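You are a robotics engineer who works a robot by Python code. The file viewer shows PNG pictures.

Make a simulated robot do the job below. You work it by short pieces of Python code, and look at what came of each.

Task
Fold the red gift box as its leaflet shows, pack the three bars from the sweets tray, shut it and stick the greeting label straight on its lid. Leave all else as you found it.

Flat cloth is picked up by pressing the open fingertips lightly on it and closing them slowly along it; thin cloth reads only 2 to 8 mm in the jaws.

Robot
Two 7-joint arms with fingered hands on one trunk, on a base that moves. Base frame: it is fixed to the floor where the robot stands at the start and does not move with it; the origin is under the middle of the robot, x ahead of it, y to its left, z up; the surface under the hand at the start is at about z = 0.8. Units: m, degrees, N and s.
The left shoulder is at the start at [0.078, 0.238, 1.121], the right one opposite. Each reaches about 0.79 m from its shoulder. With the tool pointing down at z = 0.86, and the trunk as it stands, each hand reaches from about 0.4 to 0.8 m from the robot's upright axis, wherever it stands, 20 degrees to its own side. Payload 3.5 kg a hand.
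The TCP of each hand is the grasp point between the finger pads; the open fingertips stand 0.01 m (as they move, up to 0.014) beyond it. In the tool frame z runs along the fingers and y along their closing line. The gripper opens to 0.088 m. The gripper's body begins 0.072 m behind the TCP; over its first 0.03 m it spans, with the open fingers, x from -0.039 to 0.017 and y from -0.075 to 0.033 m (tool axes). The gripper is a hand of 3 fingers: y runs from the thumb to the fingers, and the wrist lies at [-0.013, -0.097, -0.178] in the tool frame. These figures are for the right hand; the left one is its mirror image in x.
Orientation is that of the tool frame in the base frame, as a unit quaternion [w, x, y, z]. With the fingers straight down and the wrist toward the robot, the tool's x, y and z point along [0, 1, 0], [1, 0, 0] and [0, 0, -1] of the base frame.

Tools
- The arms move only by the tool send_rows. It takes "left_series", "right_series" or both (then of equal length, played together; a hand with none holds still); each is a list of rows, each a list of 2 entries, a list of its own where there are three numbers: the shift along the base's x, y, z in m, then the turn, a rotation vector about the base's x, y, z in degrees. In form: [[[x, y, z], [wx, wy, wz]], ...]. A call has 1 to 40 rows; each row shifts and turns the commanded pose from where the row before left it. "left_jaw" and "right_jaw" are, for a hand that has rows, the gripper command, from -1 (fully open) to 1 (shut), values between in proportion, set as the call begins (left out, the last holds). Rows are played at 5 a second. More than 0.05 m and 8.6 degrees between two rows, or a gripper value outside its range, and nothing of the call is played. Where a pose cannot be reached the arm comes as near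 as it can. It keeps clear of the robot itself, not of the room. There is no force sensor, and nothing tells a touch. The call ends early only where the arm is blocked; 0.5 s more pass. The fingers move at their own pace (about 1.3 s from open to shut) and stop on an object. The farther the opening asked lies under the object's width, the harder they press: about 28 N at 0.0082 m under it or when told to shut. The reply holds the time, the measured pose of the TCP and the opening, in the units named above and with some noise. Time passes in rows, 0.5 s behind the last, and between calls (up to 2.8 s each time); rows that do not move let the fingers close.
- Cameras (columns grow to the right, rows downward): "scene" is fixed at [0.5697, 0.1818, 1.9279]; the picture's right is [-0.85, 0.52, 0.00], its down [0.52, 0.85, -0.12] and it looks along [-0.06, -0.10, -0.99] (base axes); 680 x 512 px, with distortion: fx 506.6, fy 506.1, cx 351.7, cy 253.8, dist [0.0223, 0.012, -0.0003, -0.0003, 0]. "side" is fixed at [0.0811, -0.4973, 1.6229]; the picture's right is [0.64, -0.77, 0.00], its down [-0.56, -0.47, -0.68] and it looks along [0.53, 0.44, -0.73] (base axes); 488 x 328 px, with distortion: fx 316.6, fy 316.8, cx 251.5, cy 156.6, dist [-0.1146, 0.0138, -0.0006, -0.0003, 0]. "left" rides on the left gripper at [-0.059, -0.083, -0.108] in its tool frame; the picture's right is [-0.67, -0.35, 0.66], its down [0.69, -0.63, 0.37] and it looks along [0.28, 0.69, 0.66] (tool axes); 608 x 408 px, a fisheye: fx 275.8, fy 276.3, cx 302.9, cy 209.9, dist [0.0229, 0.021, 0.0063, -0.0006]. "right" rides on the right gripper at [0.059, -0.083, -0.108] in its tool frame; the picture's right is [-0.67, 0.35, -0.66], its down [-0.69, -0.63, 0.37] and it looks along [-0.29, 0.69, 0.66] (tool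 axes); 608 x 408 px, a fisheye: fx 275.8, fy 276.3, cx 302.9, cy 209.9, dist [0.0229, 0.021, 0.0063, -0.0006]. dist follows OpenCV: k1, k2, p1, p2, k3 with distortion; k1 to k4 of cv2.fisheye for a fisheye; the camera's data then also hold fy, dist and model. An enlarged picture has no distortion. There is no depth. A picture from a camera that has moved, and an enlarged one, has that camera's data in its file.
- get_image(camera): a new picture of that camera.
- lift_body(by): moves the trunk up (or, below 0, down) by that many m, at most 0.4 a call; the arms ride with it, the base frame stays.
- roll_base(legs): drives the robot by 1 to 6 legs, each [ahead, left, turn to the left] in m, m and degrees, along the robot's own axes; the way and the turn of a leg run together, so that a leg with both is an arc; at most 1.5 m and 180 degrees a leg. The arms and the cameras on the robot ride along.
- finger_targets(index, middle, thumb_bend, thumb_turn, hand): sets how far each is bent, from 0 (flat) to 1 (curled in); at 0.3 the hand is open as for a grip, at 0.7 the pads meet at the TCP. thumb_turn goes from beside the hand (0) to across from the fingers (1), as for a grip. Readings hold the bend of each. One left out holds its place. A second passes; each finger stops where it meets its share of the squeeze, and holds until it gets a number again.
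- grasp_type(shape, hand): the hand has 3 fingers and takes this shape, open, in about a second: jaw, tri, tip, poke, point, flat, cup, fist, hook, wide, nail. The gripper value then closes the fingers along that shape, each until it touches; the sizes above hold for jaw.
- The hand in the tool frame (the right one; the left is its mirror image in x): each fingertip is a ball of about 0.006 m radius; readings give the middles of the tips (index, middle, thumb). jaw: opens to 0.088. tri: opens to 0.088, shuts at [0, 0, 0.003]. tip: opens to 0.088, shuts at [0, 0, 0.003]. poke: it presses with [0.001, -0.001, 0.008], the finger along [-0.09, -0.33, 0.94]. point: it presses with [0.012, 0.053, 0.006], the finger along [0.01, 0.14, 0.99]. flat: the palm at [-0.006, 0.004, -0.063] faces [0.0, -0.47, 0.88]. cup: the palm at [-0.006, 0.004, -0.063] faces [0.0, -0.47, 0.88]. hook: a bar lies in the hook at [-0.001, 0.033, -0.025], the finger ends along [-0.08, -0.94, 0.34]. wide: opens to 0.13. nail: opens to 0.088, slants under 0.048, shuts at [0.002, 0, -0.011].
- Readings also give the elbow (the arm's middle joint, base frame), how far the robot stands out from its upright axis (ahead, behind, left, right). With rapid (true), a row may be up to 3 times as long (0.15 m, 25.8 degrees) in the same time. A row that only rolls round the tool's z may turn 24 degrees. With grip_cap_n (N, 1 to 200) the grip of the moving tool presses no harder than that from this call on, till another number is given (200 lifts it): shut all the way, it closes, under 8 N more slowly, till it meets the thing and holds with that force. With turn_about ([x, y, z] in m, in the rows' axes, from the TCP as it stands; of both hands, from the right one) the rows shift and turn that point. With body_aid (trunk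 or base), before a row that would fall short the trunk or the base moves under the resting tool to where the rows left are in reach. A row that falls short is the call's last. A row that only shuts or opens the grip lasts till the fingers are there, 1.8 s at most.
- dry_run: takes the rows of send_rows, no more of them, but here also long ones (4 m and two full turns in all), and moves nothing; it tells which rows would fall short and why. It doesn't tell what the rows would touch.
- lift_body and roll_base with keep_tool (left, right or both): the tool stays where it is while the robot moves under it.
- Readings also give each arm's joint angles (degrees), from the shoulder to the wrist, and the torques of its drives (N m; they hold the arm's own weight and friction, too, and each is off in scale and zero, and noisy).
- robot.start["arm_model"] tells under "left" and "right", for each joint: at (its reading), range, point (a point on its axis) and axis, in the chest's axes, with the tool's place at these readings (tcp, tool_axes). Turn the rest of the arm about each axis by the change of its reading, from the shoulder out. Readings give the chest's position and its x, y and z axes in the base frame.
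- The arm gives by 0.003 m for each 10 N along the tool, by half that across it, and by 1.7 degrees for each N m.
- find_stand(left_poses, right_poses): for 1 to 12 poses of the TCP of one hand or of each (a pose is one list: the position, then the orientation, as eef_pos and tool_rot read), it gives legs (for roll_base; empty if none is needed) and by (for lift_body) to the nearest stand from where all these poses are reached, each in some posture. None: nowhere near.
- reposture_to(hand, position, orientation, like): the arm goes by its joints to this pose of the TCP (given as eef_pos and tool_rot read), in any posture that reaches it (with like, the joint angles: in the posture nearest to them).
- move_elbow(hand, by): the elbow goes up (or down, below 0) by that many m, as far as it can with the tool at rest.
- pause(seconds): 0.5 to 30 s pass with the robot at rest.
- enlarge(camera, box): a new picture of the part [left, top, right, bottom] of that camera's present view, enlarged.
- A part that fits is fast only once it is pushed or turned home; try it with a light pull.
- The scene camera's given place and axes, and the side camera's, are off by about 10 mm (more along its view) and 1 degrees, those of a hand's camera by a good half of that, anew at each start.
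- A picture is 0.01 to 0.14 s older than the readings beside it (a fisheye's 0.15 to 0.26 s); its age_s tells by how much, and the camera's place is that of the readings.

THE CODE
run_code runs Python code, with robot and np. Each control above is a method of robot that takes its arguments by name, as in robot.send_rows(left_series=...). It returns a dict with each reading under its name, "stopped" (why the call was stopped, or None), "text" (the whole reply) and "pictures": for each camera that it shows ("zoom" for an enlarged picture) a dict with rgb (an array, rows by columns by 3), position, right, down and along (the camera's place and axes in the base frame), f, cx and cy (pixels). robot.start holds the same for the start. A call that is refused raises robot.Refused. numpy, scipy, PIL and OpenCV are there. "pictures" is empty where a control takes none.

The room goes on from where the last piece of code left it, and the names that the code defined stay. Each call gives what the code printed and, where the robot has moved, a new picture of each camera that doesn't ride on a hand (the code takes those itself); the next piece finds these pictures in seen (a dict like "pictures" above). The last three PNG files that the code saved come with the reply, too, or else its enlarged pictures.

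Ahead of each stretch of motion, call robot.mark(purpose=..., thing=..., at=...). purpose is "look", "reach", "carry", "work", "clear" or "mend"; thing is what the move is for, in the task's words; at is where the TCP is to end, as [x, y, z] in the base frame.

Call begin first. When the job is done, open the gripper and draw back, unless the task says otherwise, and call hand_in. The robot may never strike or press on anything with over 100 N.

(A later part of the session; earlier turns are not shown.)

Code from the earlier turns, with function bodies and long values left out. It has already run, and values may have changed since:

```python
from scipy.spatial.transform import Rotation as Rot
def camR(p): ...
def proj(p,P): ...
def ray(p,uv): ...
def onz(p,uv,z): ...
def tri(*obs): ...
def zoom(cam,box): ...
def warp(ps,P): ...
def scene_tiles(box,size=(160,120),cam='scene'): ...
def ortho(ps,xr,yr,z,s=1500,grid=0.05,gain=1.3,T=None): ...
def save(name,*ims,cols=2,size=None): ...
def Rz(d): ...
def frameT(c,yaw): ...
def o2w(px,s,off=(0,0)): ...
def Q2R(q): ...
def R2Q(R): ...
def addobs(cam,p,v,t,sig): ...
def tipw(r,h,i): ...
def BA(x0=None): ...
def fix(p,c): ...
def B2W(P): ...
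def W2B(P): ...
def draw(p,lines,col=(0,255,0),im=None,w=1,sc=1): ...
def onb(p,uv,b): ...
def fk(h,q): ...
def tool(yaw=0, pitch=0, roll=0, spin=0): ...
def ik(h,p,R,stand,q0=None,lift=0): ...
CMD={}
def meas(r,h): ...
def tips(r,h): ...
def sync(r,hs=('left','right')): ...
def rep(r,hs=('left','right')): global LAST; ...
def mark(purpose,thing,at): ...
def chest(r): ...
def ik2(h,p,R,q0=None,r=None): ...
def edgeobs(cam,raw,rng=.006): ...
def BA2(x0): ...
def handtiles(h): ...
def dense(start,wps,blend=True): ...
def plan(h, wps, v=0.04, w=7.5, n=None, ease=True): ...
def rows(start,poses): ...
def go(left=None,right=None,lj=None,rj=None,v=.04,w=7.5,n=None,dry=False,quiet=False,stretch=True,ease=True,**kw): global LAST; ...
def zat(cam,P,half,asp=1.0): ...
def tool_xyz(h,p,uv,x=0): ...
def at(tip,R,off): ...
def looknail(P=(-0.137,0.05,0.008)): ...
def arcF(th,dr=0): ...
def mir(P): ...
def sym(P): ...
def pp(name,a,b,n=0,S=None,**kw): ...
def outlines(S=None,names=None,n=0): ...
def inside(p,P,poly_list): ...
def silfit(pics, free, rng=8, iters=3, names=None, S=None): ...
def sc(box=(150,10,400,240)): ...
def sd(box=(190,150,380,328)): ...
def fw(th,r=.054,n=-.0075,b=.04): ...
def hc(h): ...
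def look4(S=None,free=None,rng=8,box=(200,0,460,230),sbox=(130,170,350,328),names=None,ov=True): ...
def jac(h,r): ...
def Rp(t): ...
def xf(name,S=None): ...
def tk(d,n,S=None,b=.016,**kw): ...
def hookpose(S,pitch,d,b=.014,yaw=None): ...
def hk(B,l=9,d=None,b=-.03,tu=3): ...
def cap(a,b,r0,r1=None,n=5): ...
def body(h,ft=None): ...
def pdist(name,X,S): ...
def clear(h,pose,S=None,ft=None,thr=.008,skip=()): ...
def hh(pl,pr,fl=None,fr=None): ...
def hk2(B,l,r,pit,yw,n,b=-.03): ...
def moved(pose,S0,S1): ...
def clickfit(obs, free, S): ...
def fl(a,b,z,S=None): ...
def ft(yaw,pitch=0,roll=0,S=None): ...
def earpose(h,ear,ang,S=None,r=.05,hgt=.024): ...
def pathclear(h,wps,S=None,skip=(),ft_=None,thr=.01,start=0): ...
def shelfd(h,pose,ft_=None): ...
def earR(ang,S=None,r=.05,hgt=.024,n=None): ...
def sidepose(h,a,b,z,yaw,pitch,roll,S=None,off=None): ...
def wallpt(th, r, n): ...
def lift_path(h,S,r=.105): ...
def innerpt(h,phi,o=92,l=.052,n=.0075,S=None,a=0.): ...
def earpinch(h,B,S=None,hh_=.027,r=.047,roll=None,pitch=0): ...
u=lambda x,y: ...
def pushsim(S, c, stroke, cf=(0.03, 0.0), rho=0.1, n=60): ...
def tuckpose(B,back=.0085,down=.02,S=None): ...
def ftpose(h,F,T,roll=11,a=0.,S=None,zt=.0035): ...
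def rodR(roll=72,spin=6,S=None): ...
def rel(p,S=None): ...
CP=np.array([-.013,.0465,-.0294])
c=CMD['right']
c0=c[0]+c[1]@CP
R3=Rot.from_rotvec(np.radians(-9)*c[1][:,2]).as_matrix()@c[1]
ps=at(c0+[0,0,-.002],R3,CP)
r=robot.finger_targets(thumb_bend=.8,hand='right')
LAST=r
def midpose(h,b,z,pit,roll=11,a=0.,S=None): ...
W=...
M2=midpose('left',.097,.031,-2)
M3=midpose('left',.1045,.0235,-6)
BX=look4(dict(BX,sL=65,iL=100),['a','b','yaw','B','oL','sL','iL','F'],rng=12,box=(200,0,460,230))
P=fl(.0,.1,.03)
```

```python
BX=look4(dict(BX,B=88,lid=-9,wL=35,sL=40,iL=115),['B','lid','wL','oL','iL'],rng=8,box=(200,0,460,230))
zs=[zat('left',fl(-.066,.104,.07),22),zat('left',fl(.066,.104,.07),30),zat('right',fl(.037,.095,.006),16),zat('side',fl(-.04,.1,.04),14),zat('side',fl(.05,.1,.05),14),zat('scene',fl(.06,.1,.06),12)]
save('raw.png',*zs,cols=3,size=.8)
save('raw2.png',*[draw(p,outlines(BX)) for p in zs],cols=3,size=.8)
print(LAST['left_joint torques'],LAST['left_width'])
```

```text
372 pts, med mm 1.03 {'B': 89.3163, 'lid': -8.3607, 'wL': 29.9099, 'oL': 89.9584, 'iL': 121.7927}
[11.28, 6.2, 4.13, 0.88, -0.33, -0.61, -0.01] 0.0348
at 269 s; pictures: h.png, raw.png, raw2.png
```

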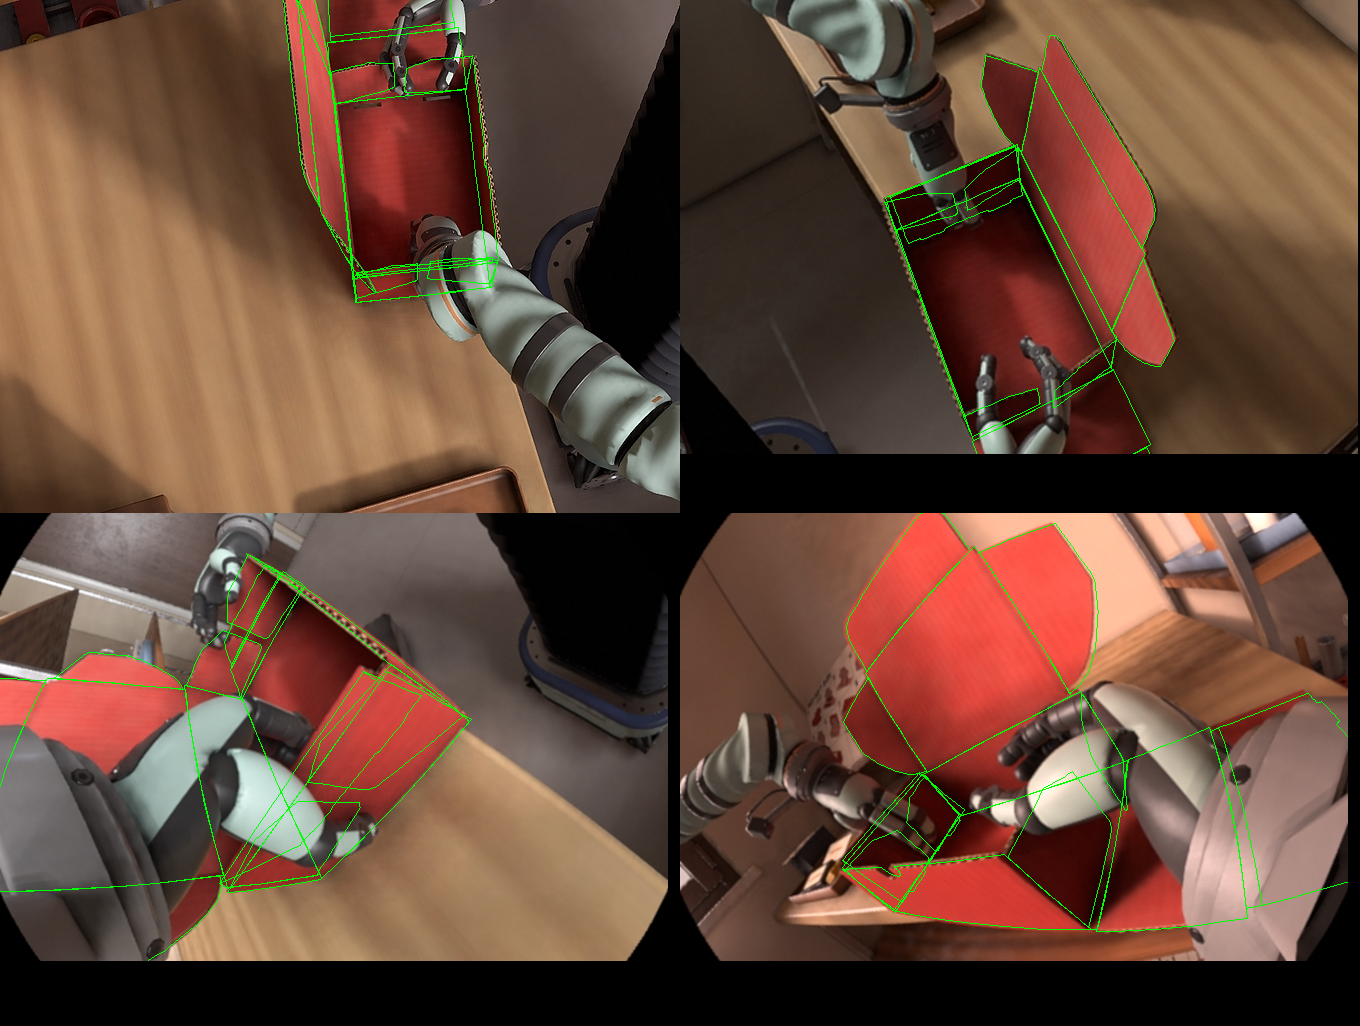

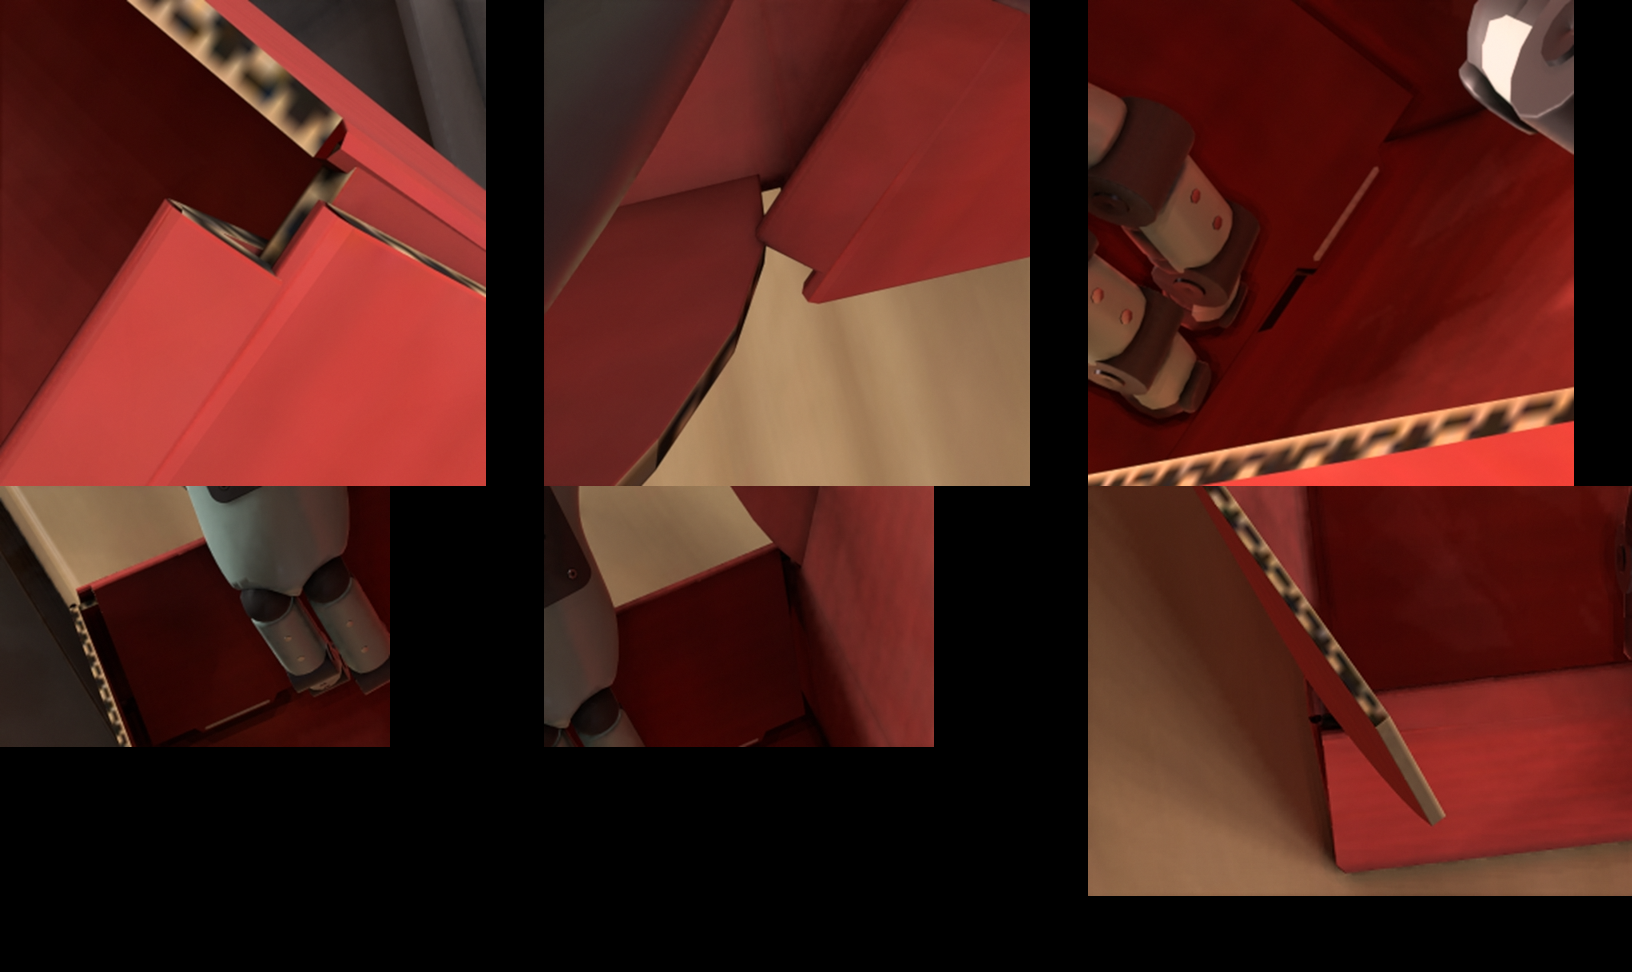

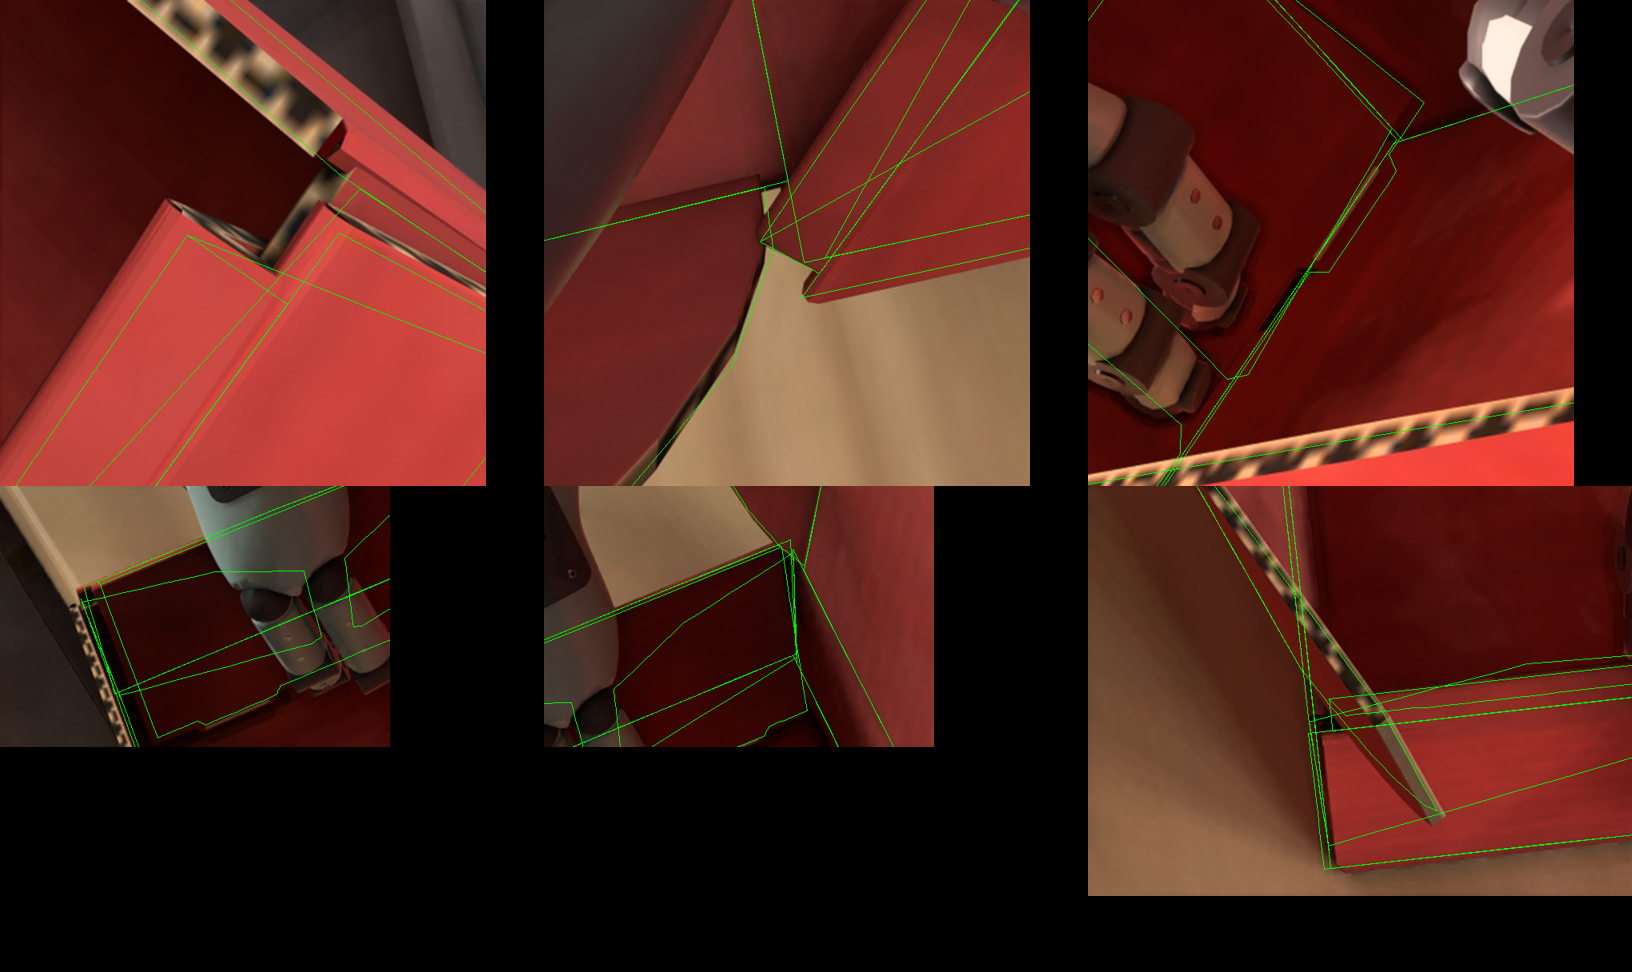

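```python
M4=midpose('left',.1052,.0245,-3)
mark('work','left inner side wall of the gift box',M4[0])
go(left=[M4],lj=1,n=4,ease=False); rep(LAST,['right'])
print([rel(t).round(4) for t in tips(LAST,'left')])
BX=look4(dict(BX,sL=70,iL=108),['a','b','yaw','B','lid','wL','oL'],rng=8,box=(200,0,460,230))
zs=[zat('left',fl(-.066,.104,.07),22),zat('left',fl(.066,.104,.07),30),zat('right',fl(.037,.095,.006),16),zat('side',fl(-.04,.1,.02),12),zat('side',fl(.04,.1,.02),12),zat('scene',fl(.06,.1,.06),12)]
save('raw.png',*zs,cols=3,size=.8)
```

```text
t 270.8 stopped None
  left p [-0.1179  0.0683  0.0289] err mm [-0.2  1.9  1.2] deg [0.4 0.4 0. ] w 0.0189 bend [0.62, 0.62, 0.65, 1.0] 
    tips [[-0.1253, 0.0549, 0.0242], [-0.1117, 0.0508, 0.0278], [-0.1179, 0.0765, 0.0278]] 
    q [55.5, 37.6, -67.6, 87.8, 96.7, -56.8, -37.3] tq [12.89, 1.01, 5.92, 3.22, 0.61, 0.73, 0.1] elbow [-0.29  0.38  0.27]
t 270.8 stopped None
  right p [-0.1766 -0.1098  0.0678] err mm [0.6 2.6 7.2] deg [-1.3 -0.4  0.2] w 0.0183 bend [0.52, 0.51, 0.69, 0.98] 
    tips [[-0.1507, -0.1109, 0.0751], [-0.1483, -0.1139, 0.0615], [-0.1849, -0.1061, 0.0725]] 
    q [-10.2, 13.0, -6.5, 98.7, 121.0, -41.0, -6.8] tq [-7.0, 1.91, -0.02, -3.74, -2.74, -0.11, -0.33] elbow [-0.59 -0.29  0.12]
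[array([-0.0071,  0.0924,  0.0242]), array([0.007 , 0.0907, 0.0278]), array([-0.0036,  0.1149,  0.0278])]
359 pts, med mm 0.93 {'a': -0.1336, 'b': -0.0371, 'yaw': -10.0847, 'B': 88.4989, 'lid': -7.3569, 'wL': 34.864, 'oL': 91.0554}
at 272 s; pictures: scene, side, h.png, raw.png
```

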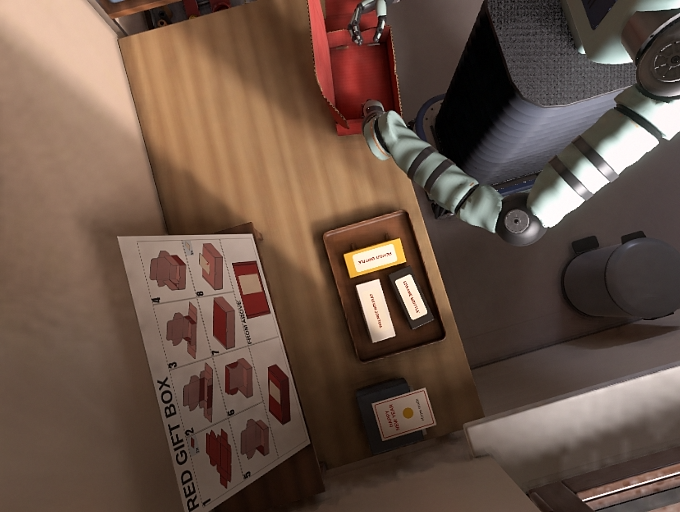

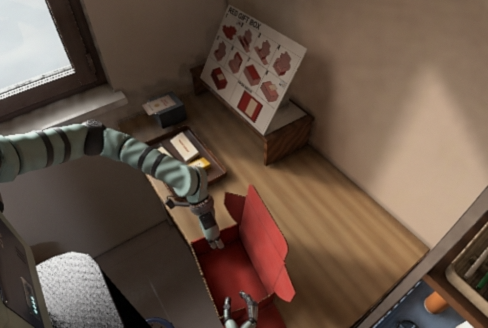

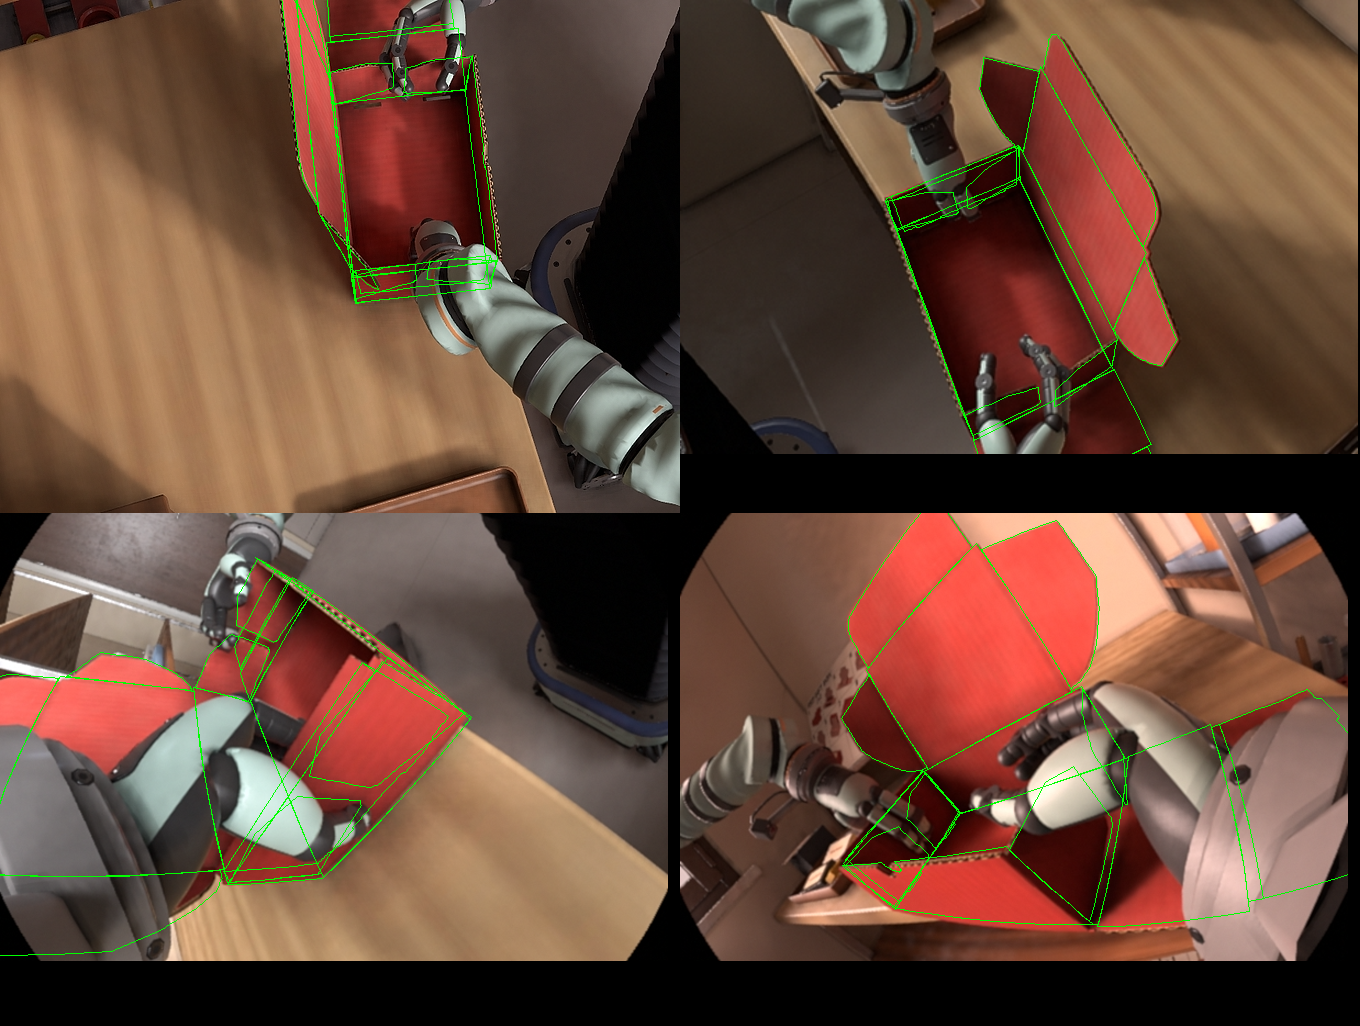

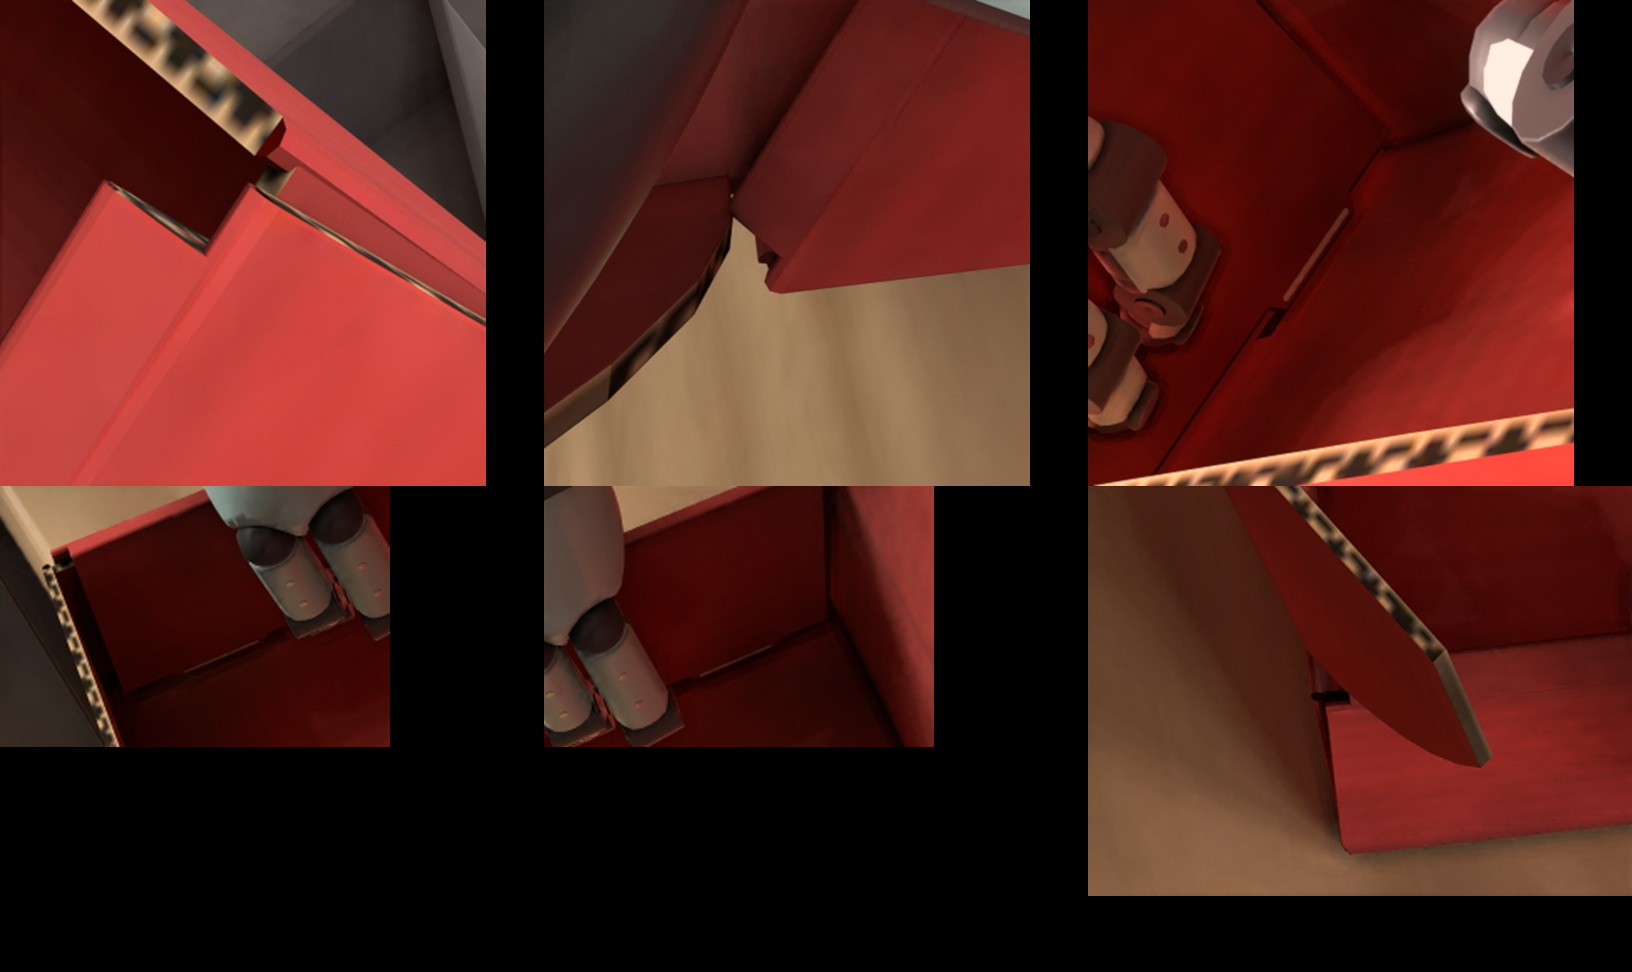

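```python
M5=midpose('left',.1045,.02,4,roll=18); M6=midpose('left',.1035,.005,6,roll=20)
mark('work','left side wall (press the tabs into the slots)',M6[0])
go(left=[M5,M6],lj=1,grip_cap_n=14,v=.004,w=4)
print([rel(t).round(4) for t in tips(LAST,'left')])
zs=[zat('left',fl(-.066,.104,.07),30),zat('right',fl(0,.1,.07),30),zat('right',fl(.037,.095,.006),16),zat('side',fl(-.04,.1,.02),12),zat('side',fl(.04,.1,.02),12),zat('scene',fl(.06,.1,.06),12)]
save('raw.png',*zs,cols=3,size=.8)
```

```text
t 274.1 stopped None
  left p [-0.1176  0.067   0.0157] err mm [-0.2  1.5  7.8] deg [ 0.3 -0.2  0.4] w 0.016 bend [0.66, 0.65, 0.65, 1.0] 
    tips [[-0.1245, 0.0556, 0.0131], [-0.1117, 0.0531, 0.0185], [-0.1155, 0.0734, 0.0142]] 
    q [46.0, 38.8, -61.6, 88.8, 96.2, -46.1, -56.5] tq [5.86, -0.3, -0.19, 1.78, 0.16, -0.56, 0.02] elbow [-0.32  0.4   0.25]
[array([-0.0073,  0.0928,  0.0131]), array([0.0057, 0.0926, 0.0185]), array([-0.0016,  0.1119,  0.0142])]
at 274 s; pictures: scene, side, raw.png
```

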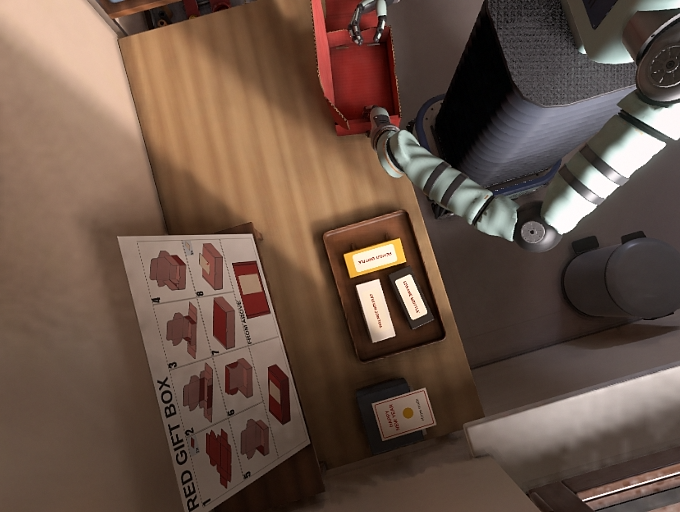

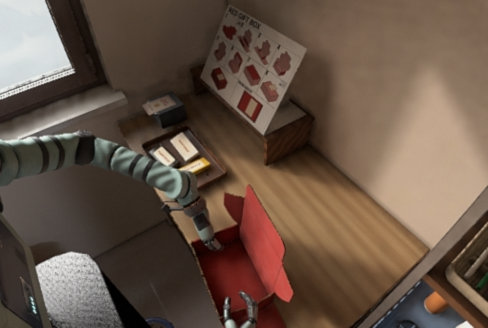

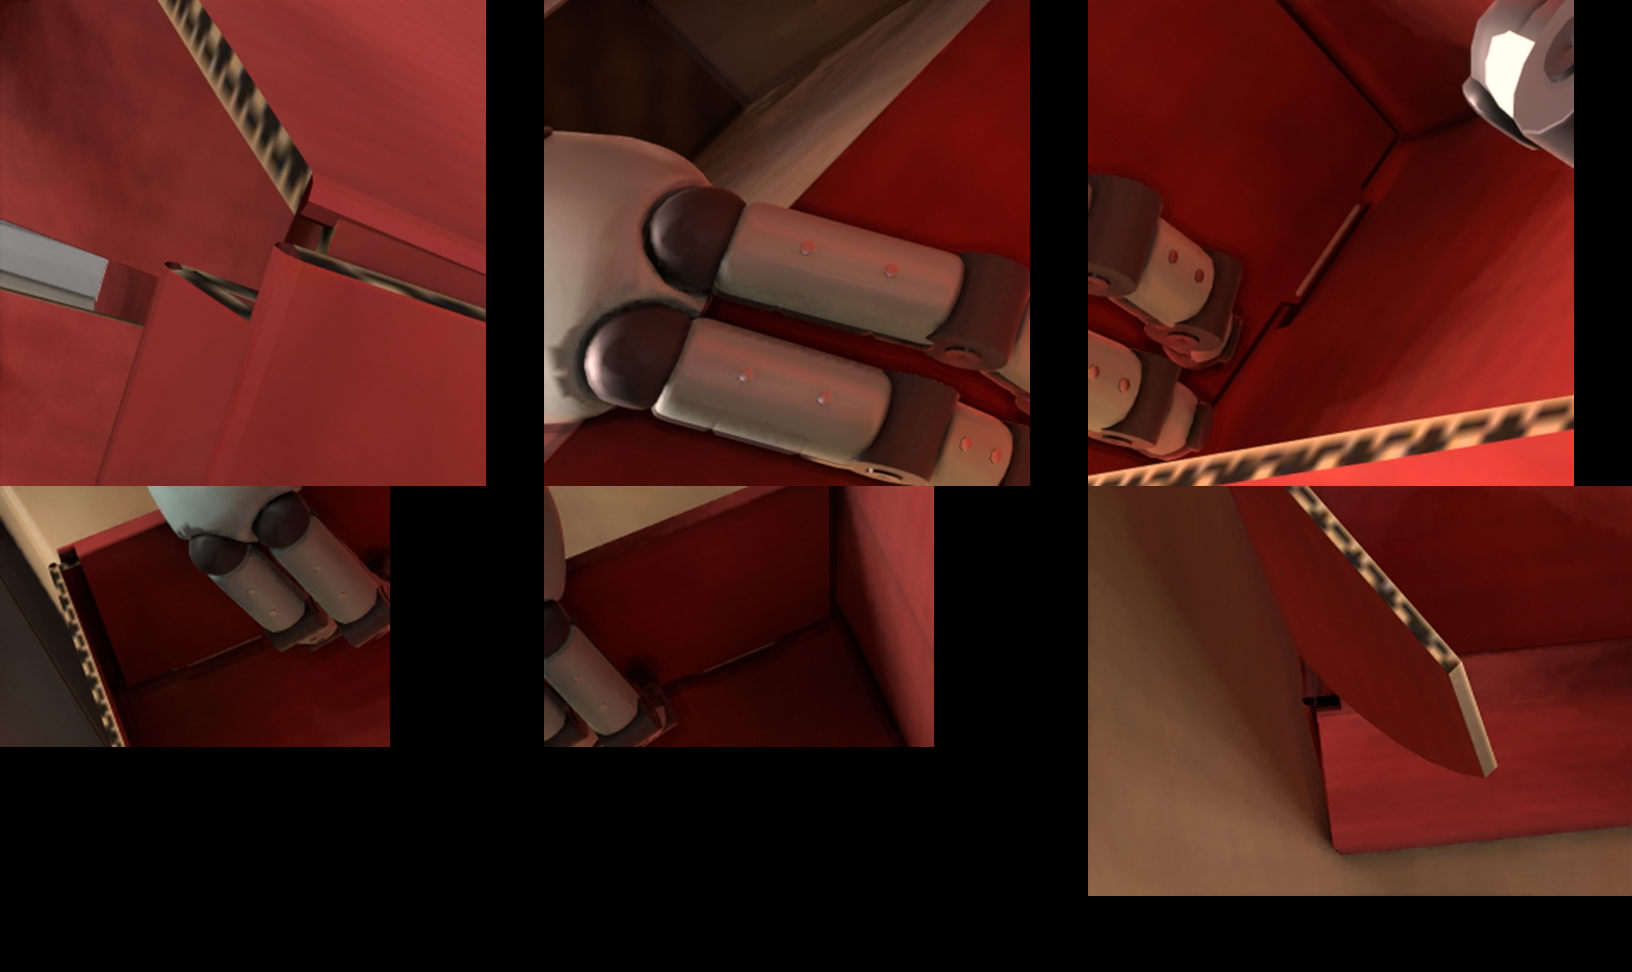

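```python
zs=[zat('right',fl(.037,.101,.004),10),zat('side',fl(.037,.101,.004),7),zat('side',fl(-.037,.101,.004),7),zat('side',fl(-.066,.105,.07),7),zat('left',fl(.066,.104,.07),40),zat('right',fl(.066,.104,.07),18)]
def br(p,g=.55):
    x=(p['rgb']/255.)**g; return (x*255).astype(np.uint8)
slot=[[fl(a,b,.003) for a,b in ((s*.024,.0995),(s*.05,.0995),(s*.05,.1037),(s*.024,.1037),(s*.024,.0995))] for s in (1,-1)]
save('raw.png',*[br(p) for p in zs],cols=3,size=.85)
```

```text
at 274 s; pictures: raw.png
```

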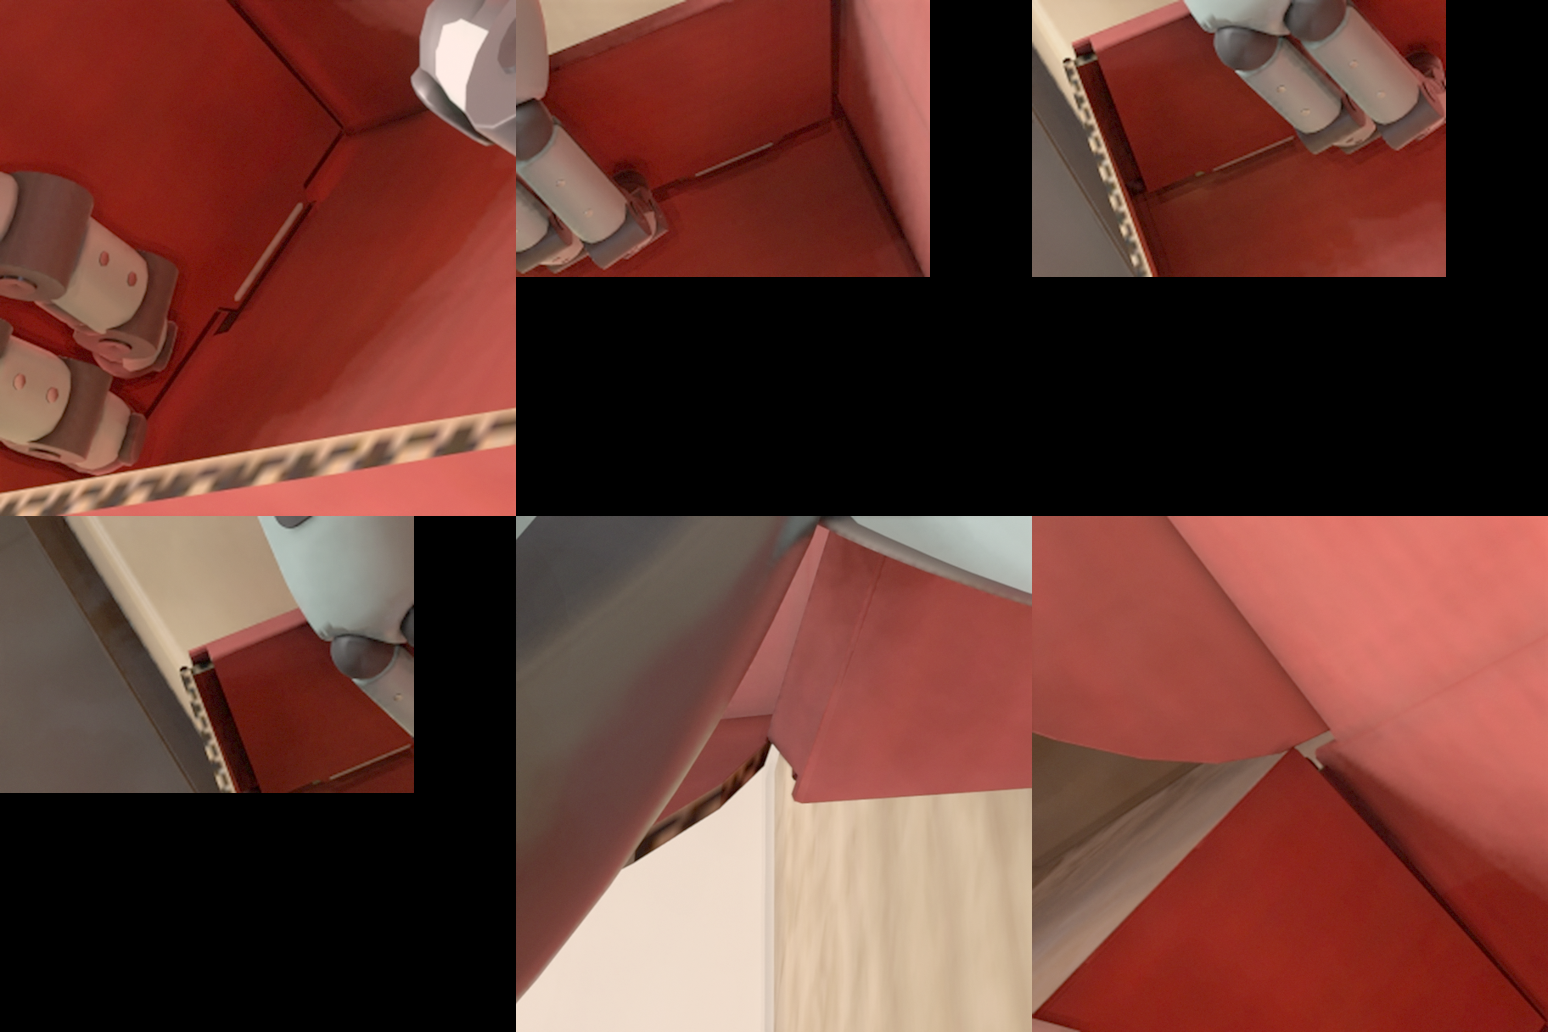

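```python
M7=midpose('left',.1035,.005,7,roll=30)
mark('work','left side wall (press the tabs into the slots)',M7[0])
go(left=[M7],w=3,n=4,ease=False)
print([rel(t).round(4) for t in tips(LAST,'left')])
def tabs(s=1,cam='right'):
    zs=[zat(cam,fl(.037,s*.101,.004),10),zat('side',fl(.037,s*.101,.004),7),zat('side',fl(-.066,s*.105,.05),7),zat('left' if s>0 else 'right',fl(-.066,s*.104,.07),40),zat(cam,fl(.066,s*.104,.07),18),zat('scene',fl(.06,s*.1,.06),10)]
    save('raw.png',*[br(p) for p in zs],cols=3,size=.85)
tabs()
```

```text
t 275.4 stopped None
  left p [-0.1158  0.0655  0.0172] err mm [ 2.1 -0.2  9.7] deg [1.3 1.6 0.8] w 0.0157 bend [0.7, 0.68, 0.65, 1.0] 
    tips [[-0.1213, 0.058, 0.0147], [-0.1101, 0.0534, 0.0219], [-0.1145, 0.0744, 0.0148]] 
    q [42.0, 39.7, -60.0, 92.8, 86.6, -39.7, -58.8] tq [2.3, 3.59, -2.39, -0.13, -0.6, -1.77, -0.6] elbow [-0.34  0.41  0.24]
[array([-0.0046,  0.0957,  0.0147]), array([0.0073, 0.0932, 0.0219]), array([-0.0008,  0.1131,  0.0148])]
at 275 s; pictures: scene, side, raw.png
```

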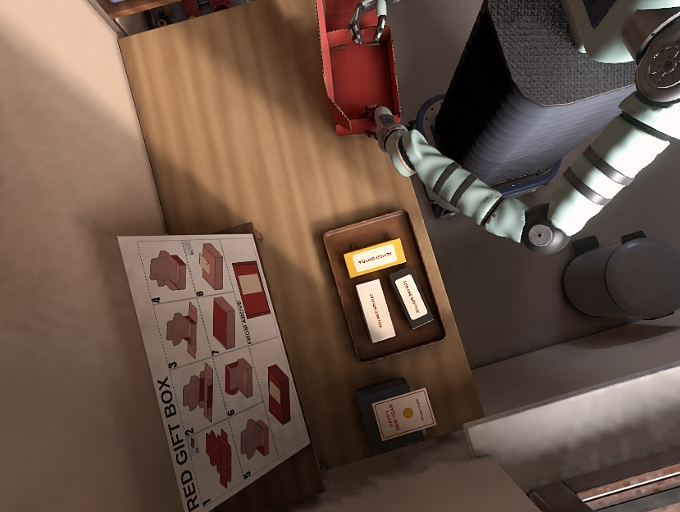

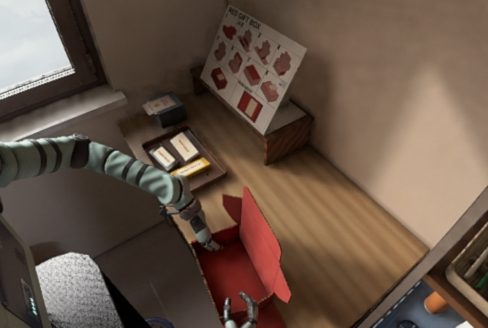

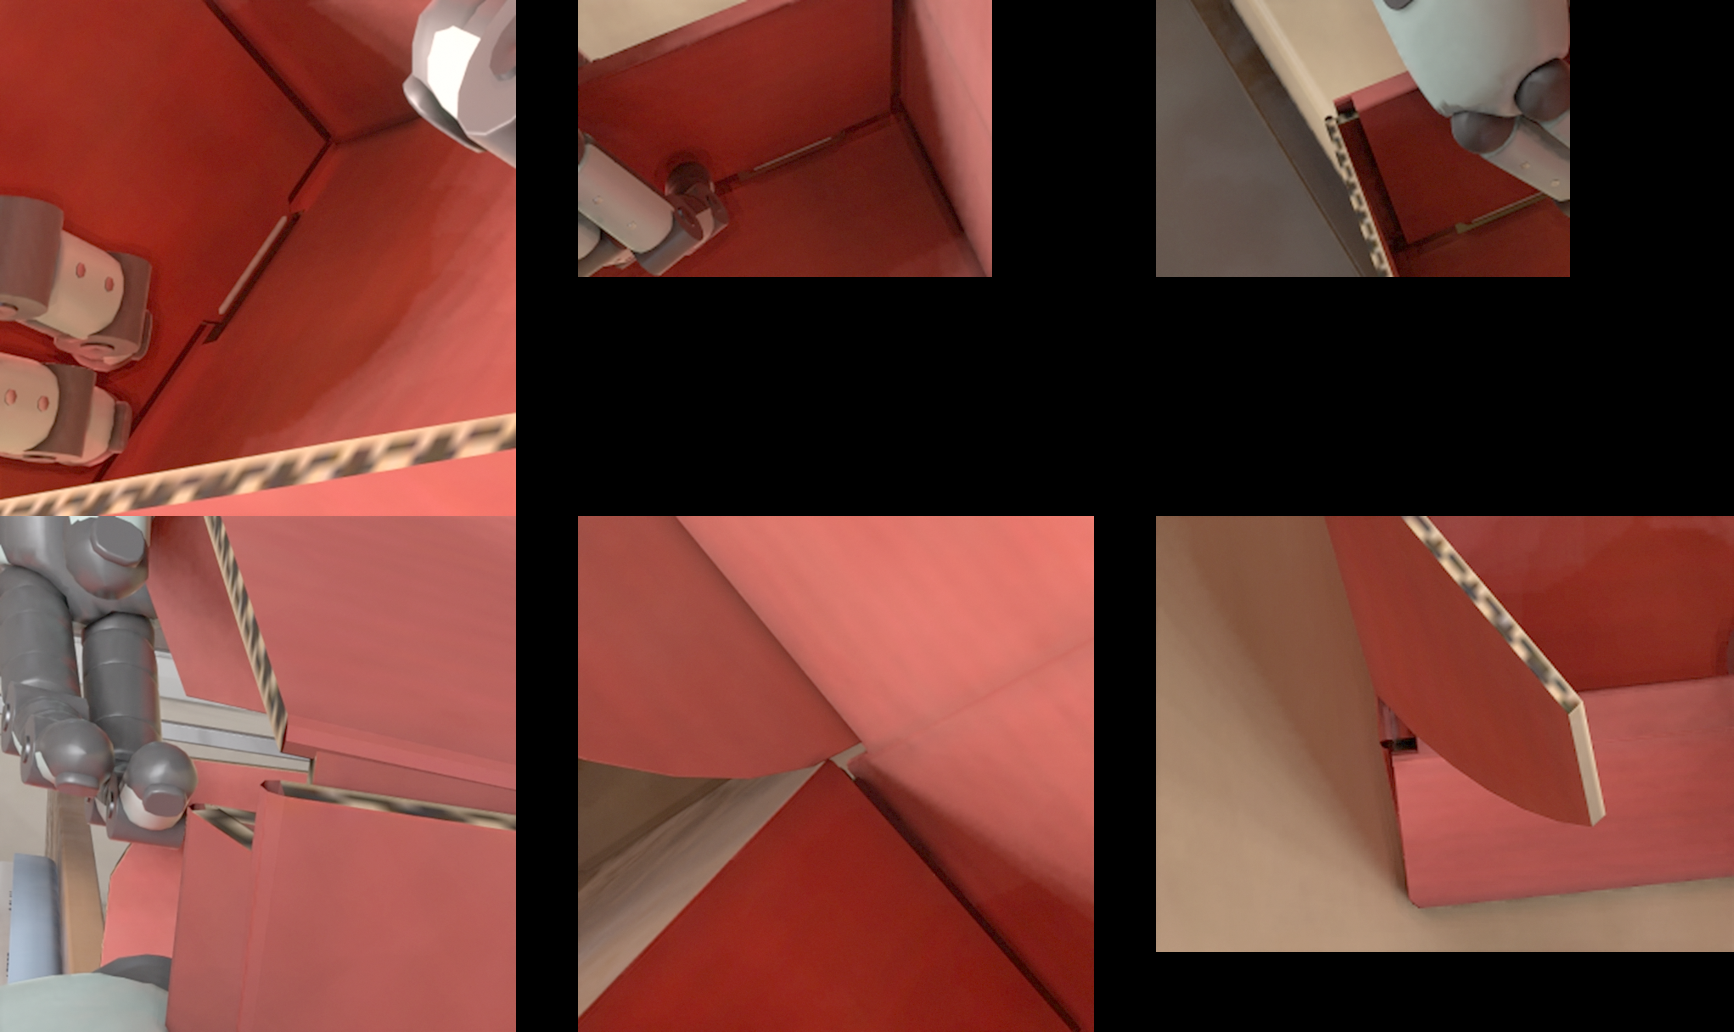

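```python
M8=midpose('left',.1035,-.008,3,roll=34)
go(left=[M8],w=2,v=.003,n=5,ease=False); rep(LAST,['right'])
print([rel(t).round(4) for t in tips(LAST,'left')])
tabs()
```

```text
t 276.8 stopped None
  left p [-0.1179  0.0663  0.0125] err mm [ 0.3  0.8 18.2] deg [0.8 2.8 0.6] w 0.0153 bend [0.71, 0.68, 0.65, 1.0] 
    tips [[-0.1221, 0.059, 0.0101], [-0.1121, 0.0542, 0.0171], [-0.1146, 0.0757, 0.0122]] 
    q [39.7, 38.5, -59.0, 95.0, 74.4, -40.3, -51.2] tq [-7.3, 2.49, -10.39, -4.76, -0.7, -3.62, -0.72] elbow [-0.35  0.4   0.23]
t 276.8 stopped None
  right p [-0.1792 -0.1114  0.067 ] err mm [-2.   1.   6.4] deg [-0.9 -0.2  0.2] w 0.0178 bend [0.52, 0.52, 0.69, 0.98] 
    tips [[-0.1533, -0.1125, 0.0742], [-0.1528, -0.1144, 0.0589], [-0.1855, -0.1073, 0.0714]] 
    q [-10.1, 13.1, -6.6, 98.4, 121.1, -41.0, -6.4] tq [-6.25, 2.37, -0.04, -1.89, -2.41, -0.48, -0.48] elbow [-0.59 -0.28  0.12]
[array([-0.0055,  0.0966,  0.0101]), array([0.0052, 0.0936, 0.0171]), array([-0.001 ,  0.1143,  0.0122])]
at 277 s; pictures: scene, side, raw.png
```

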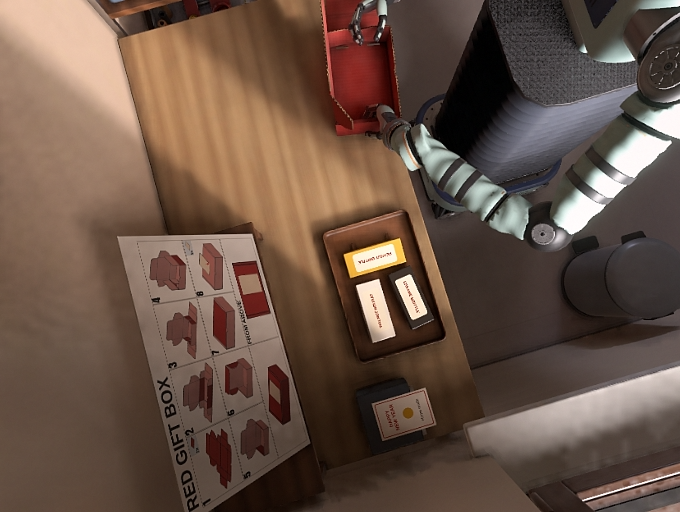

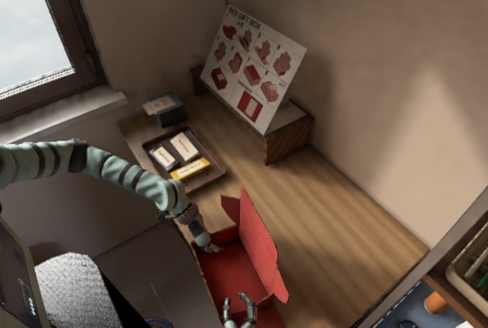

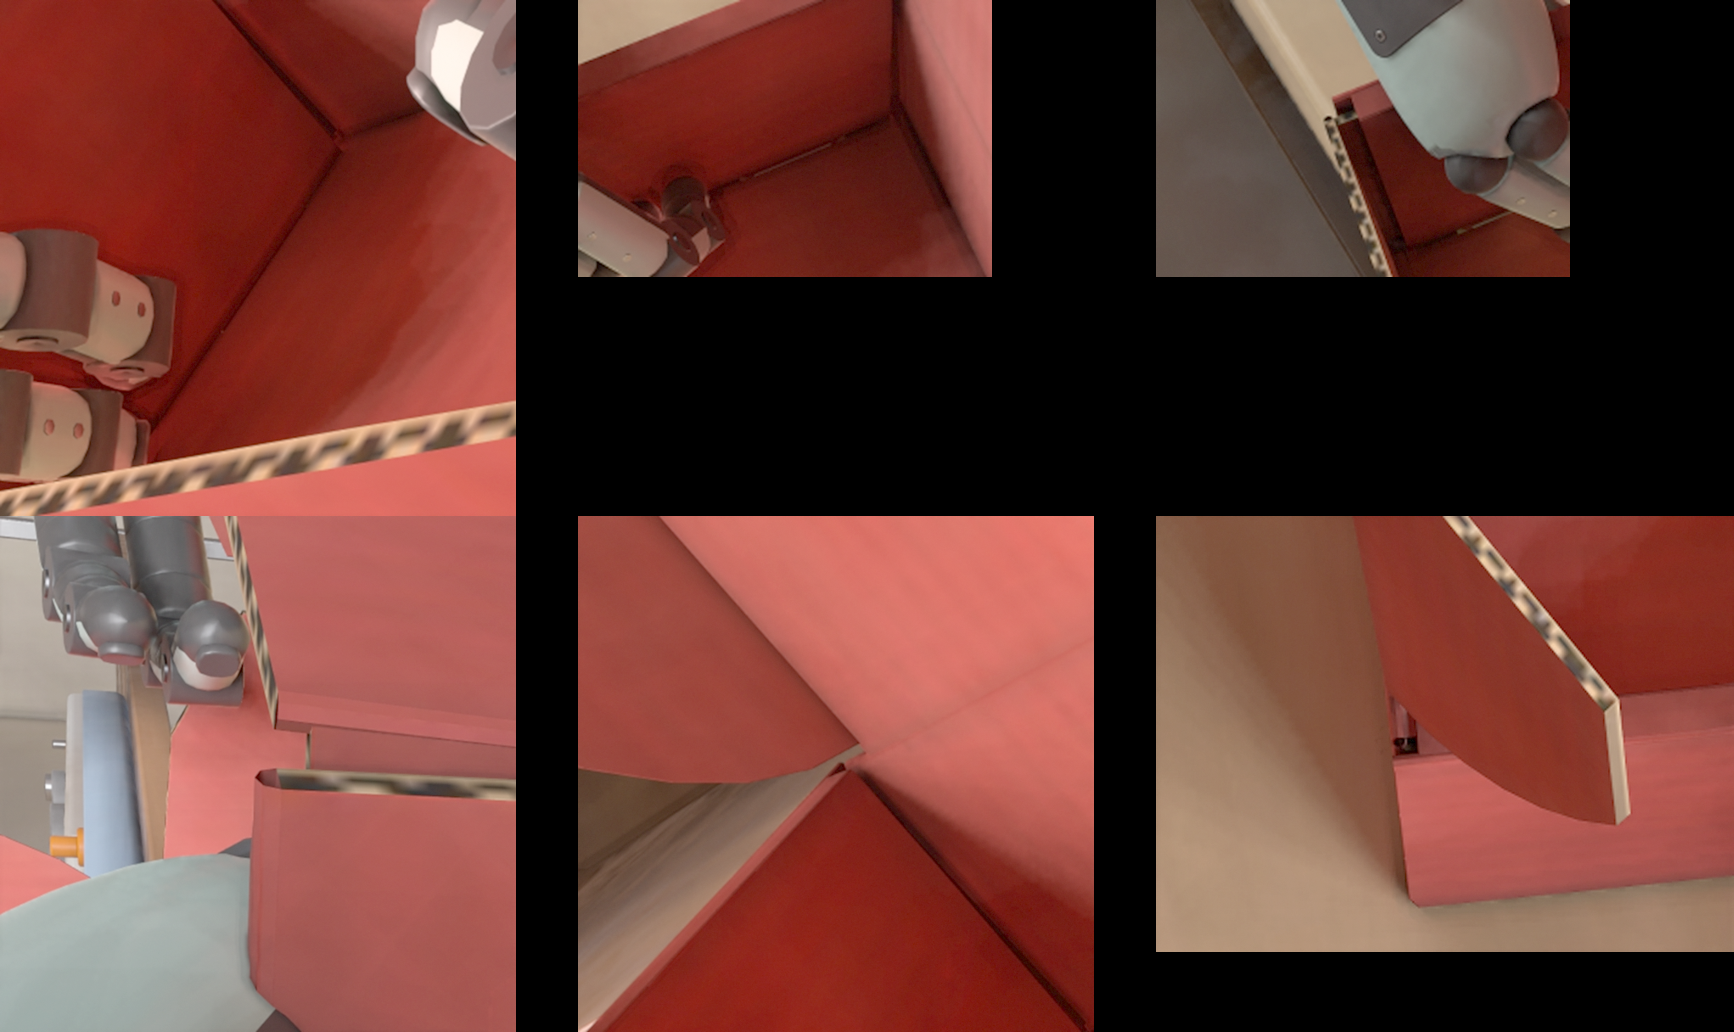

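```python
M9=midpose('left',.1045,.03,3,roll=24)
mark('clear','left side wall of the gift box',M9[0])
go(left=[CMD['left']],lj=-.1,n=1,grip_cap_n=200,quiet=True)
go(left=[M9],v=.012,w=5)
BX=look4(dict(BX,oL=90,sL=90,iL=90,eFL=90,eBL=90,lid=0,wL=45,B=89),['a','b','yaw','B','lid','wL','F'],rng=10,box=(200,0,460,230))
tabs()
```

```text
t 280.1 stopped None
  left p [-0.1178  0.0676  0.0343] err mm [-0.3  1.2  1.5] deg [ 0.1 -0.2 -0.3] w 0.0474 bend [0.48, 0.49, 0.48, 1.0] 
    tips [[-0.1273, 0.039, 0.0313], [-0.1146, 0.0367, 0.0368], [-0.1107, 0.0964, 0.0297]] 
    q [45.4, 40.6, -60.3, 95.5, 85.8, -46.9, -47.9] tq [11.06, 3.39, 5.34, 2.47, 0.11, 0.32, 0.05] elbow [-0.32  0.41  0.25]
518 pts, med mm 1.24 {'a': -0.1338, 'b': -0.0369, 'yaw': -10.2171, 'B': 88.1065, 'lid': 2.2794, 'wL': 37.414, 'F': 88.0352}
at 280 s; pictures: scene, side, h.png, raw.png
```

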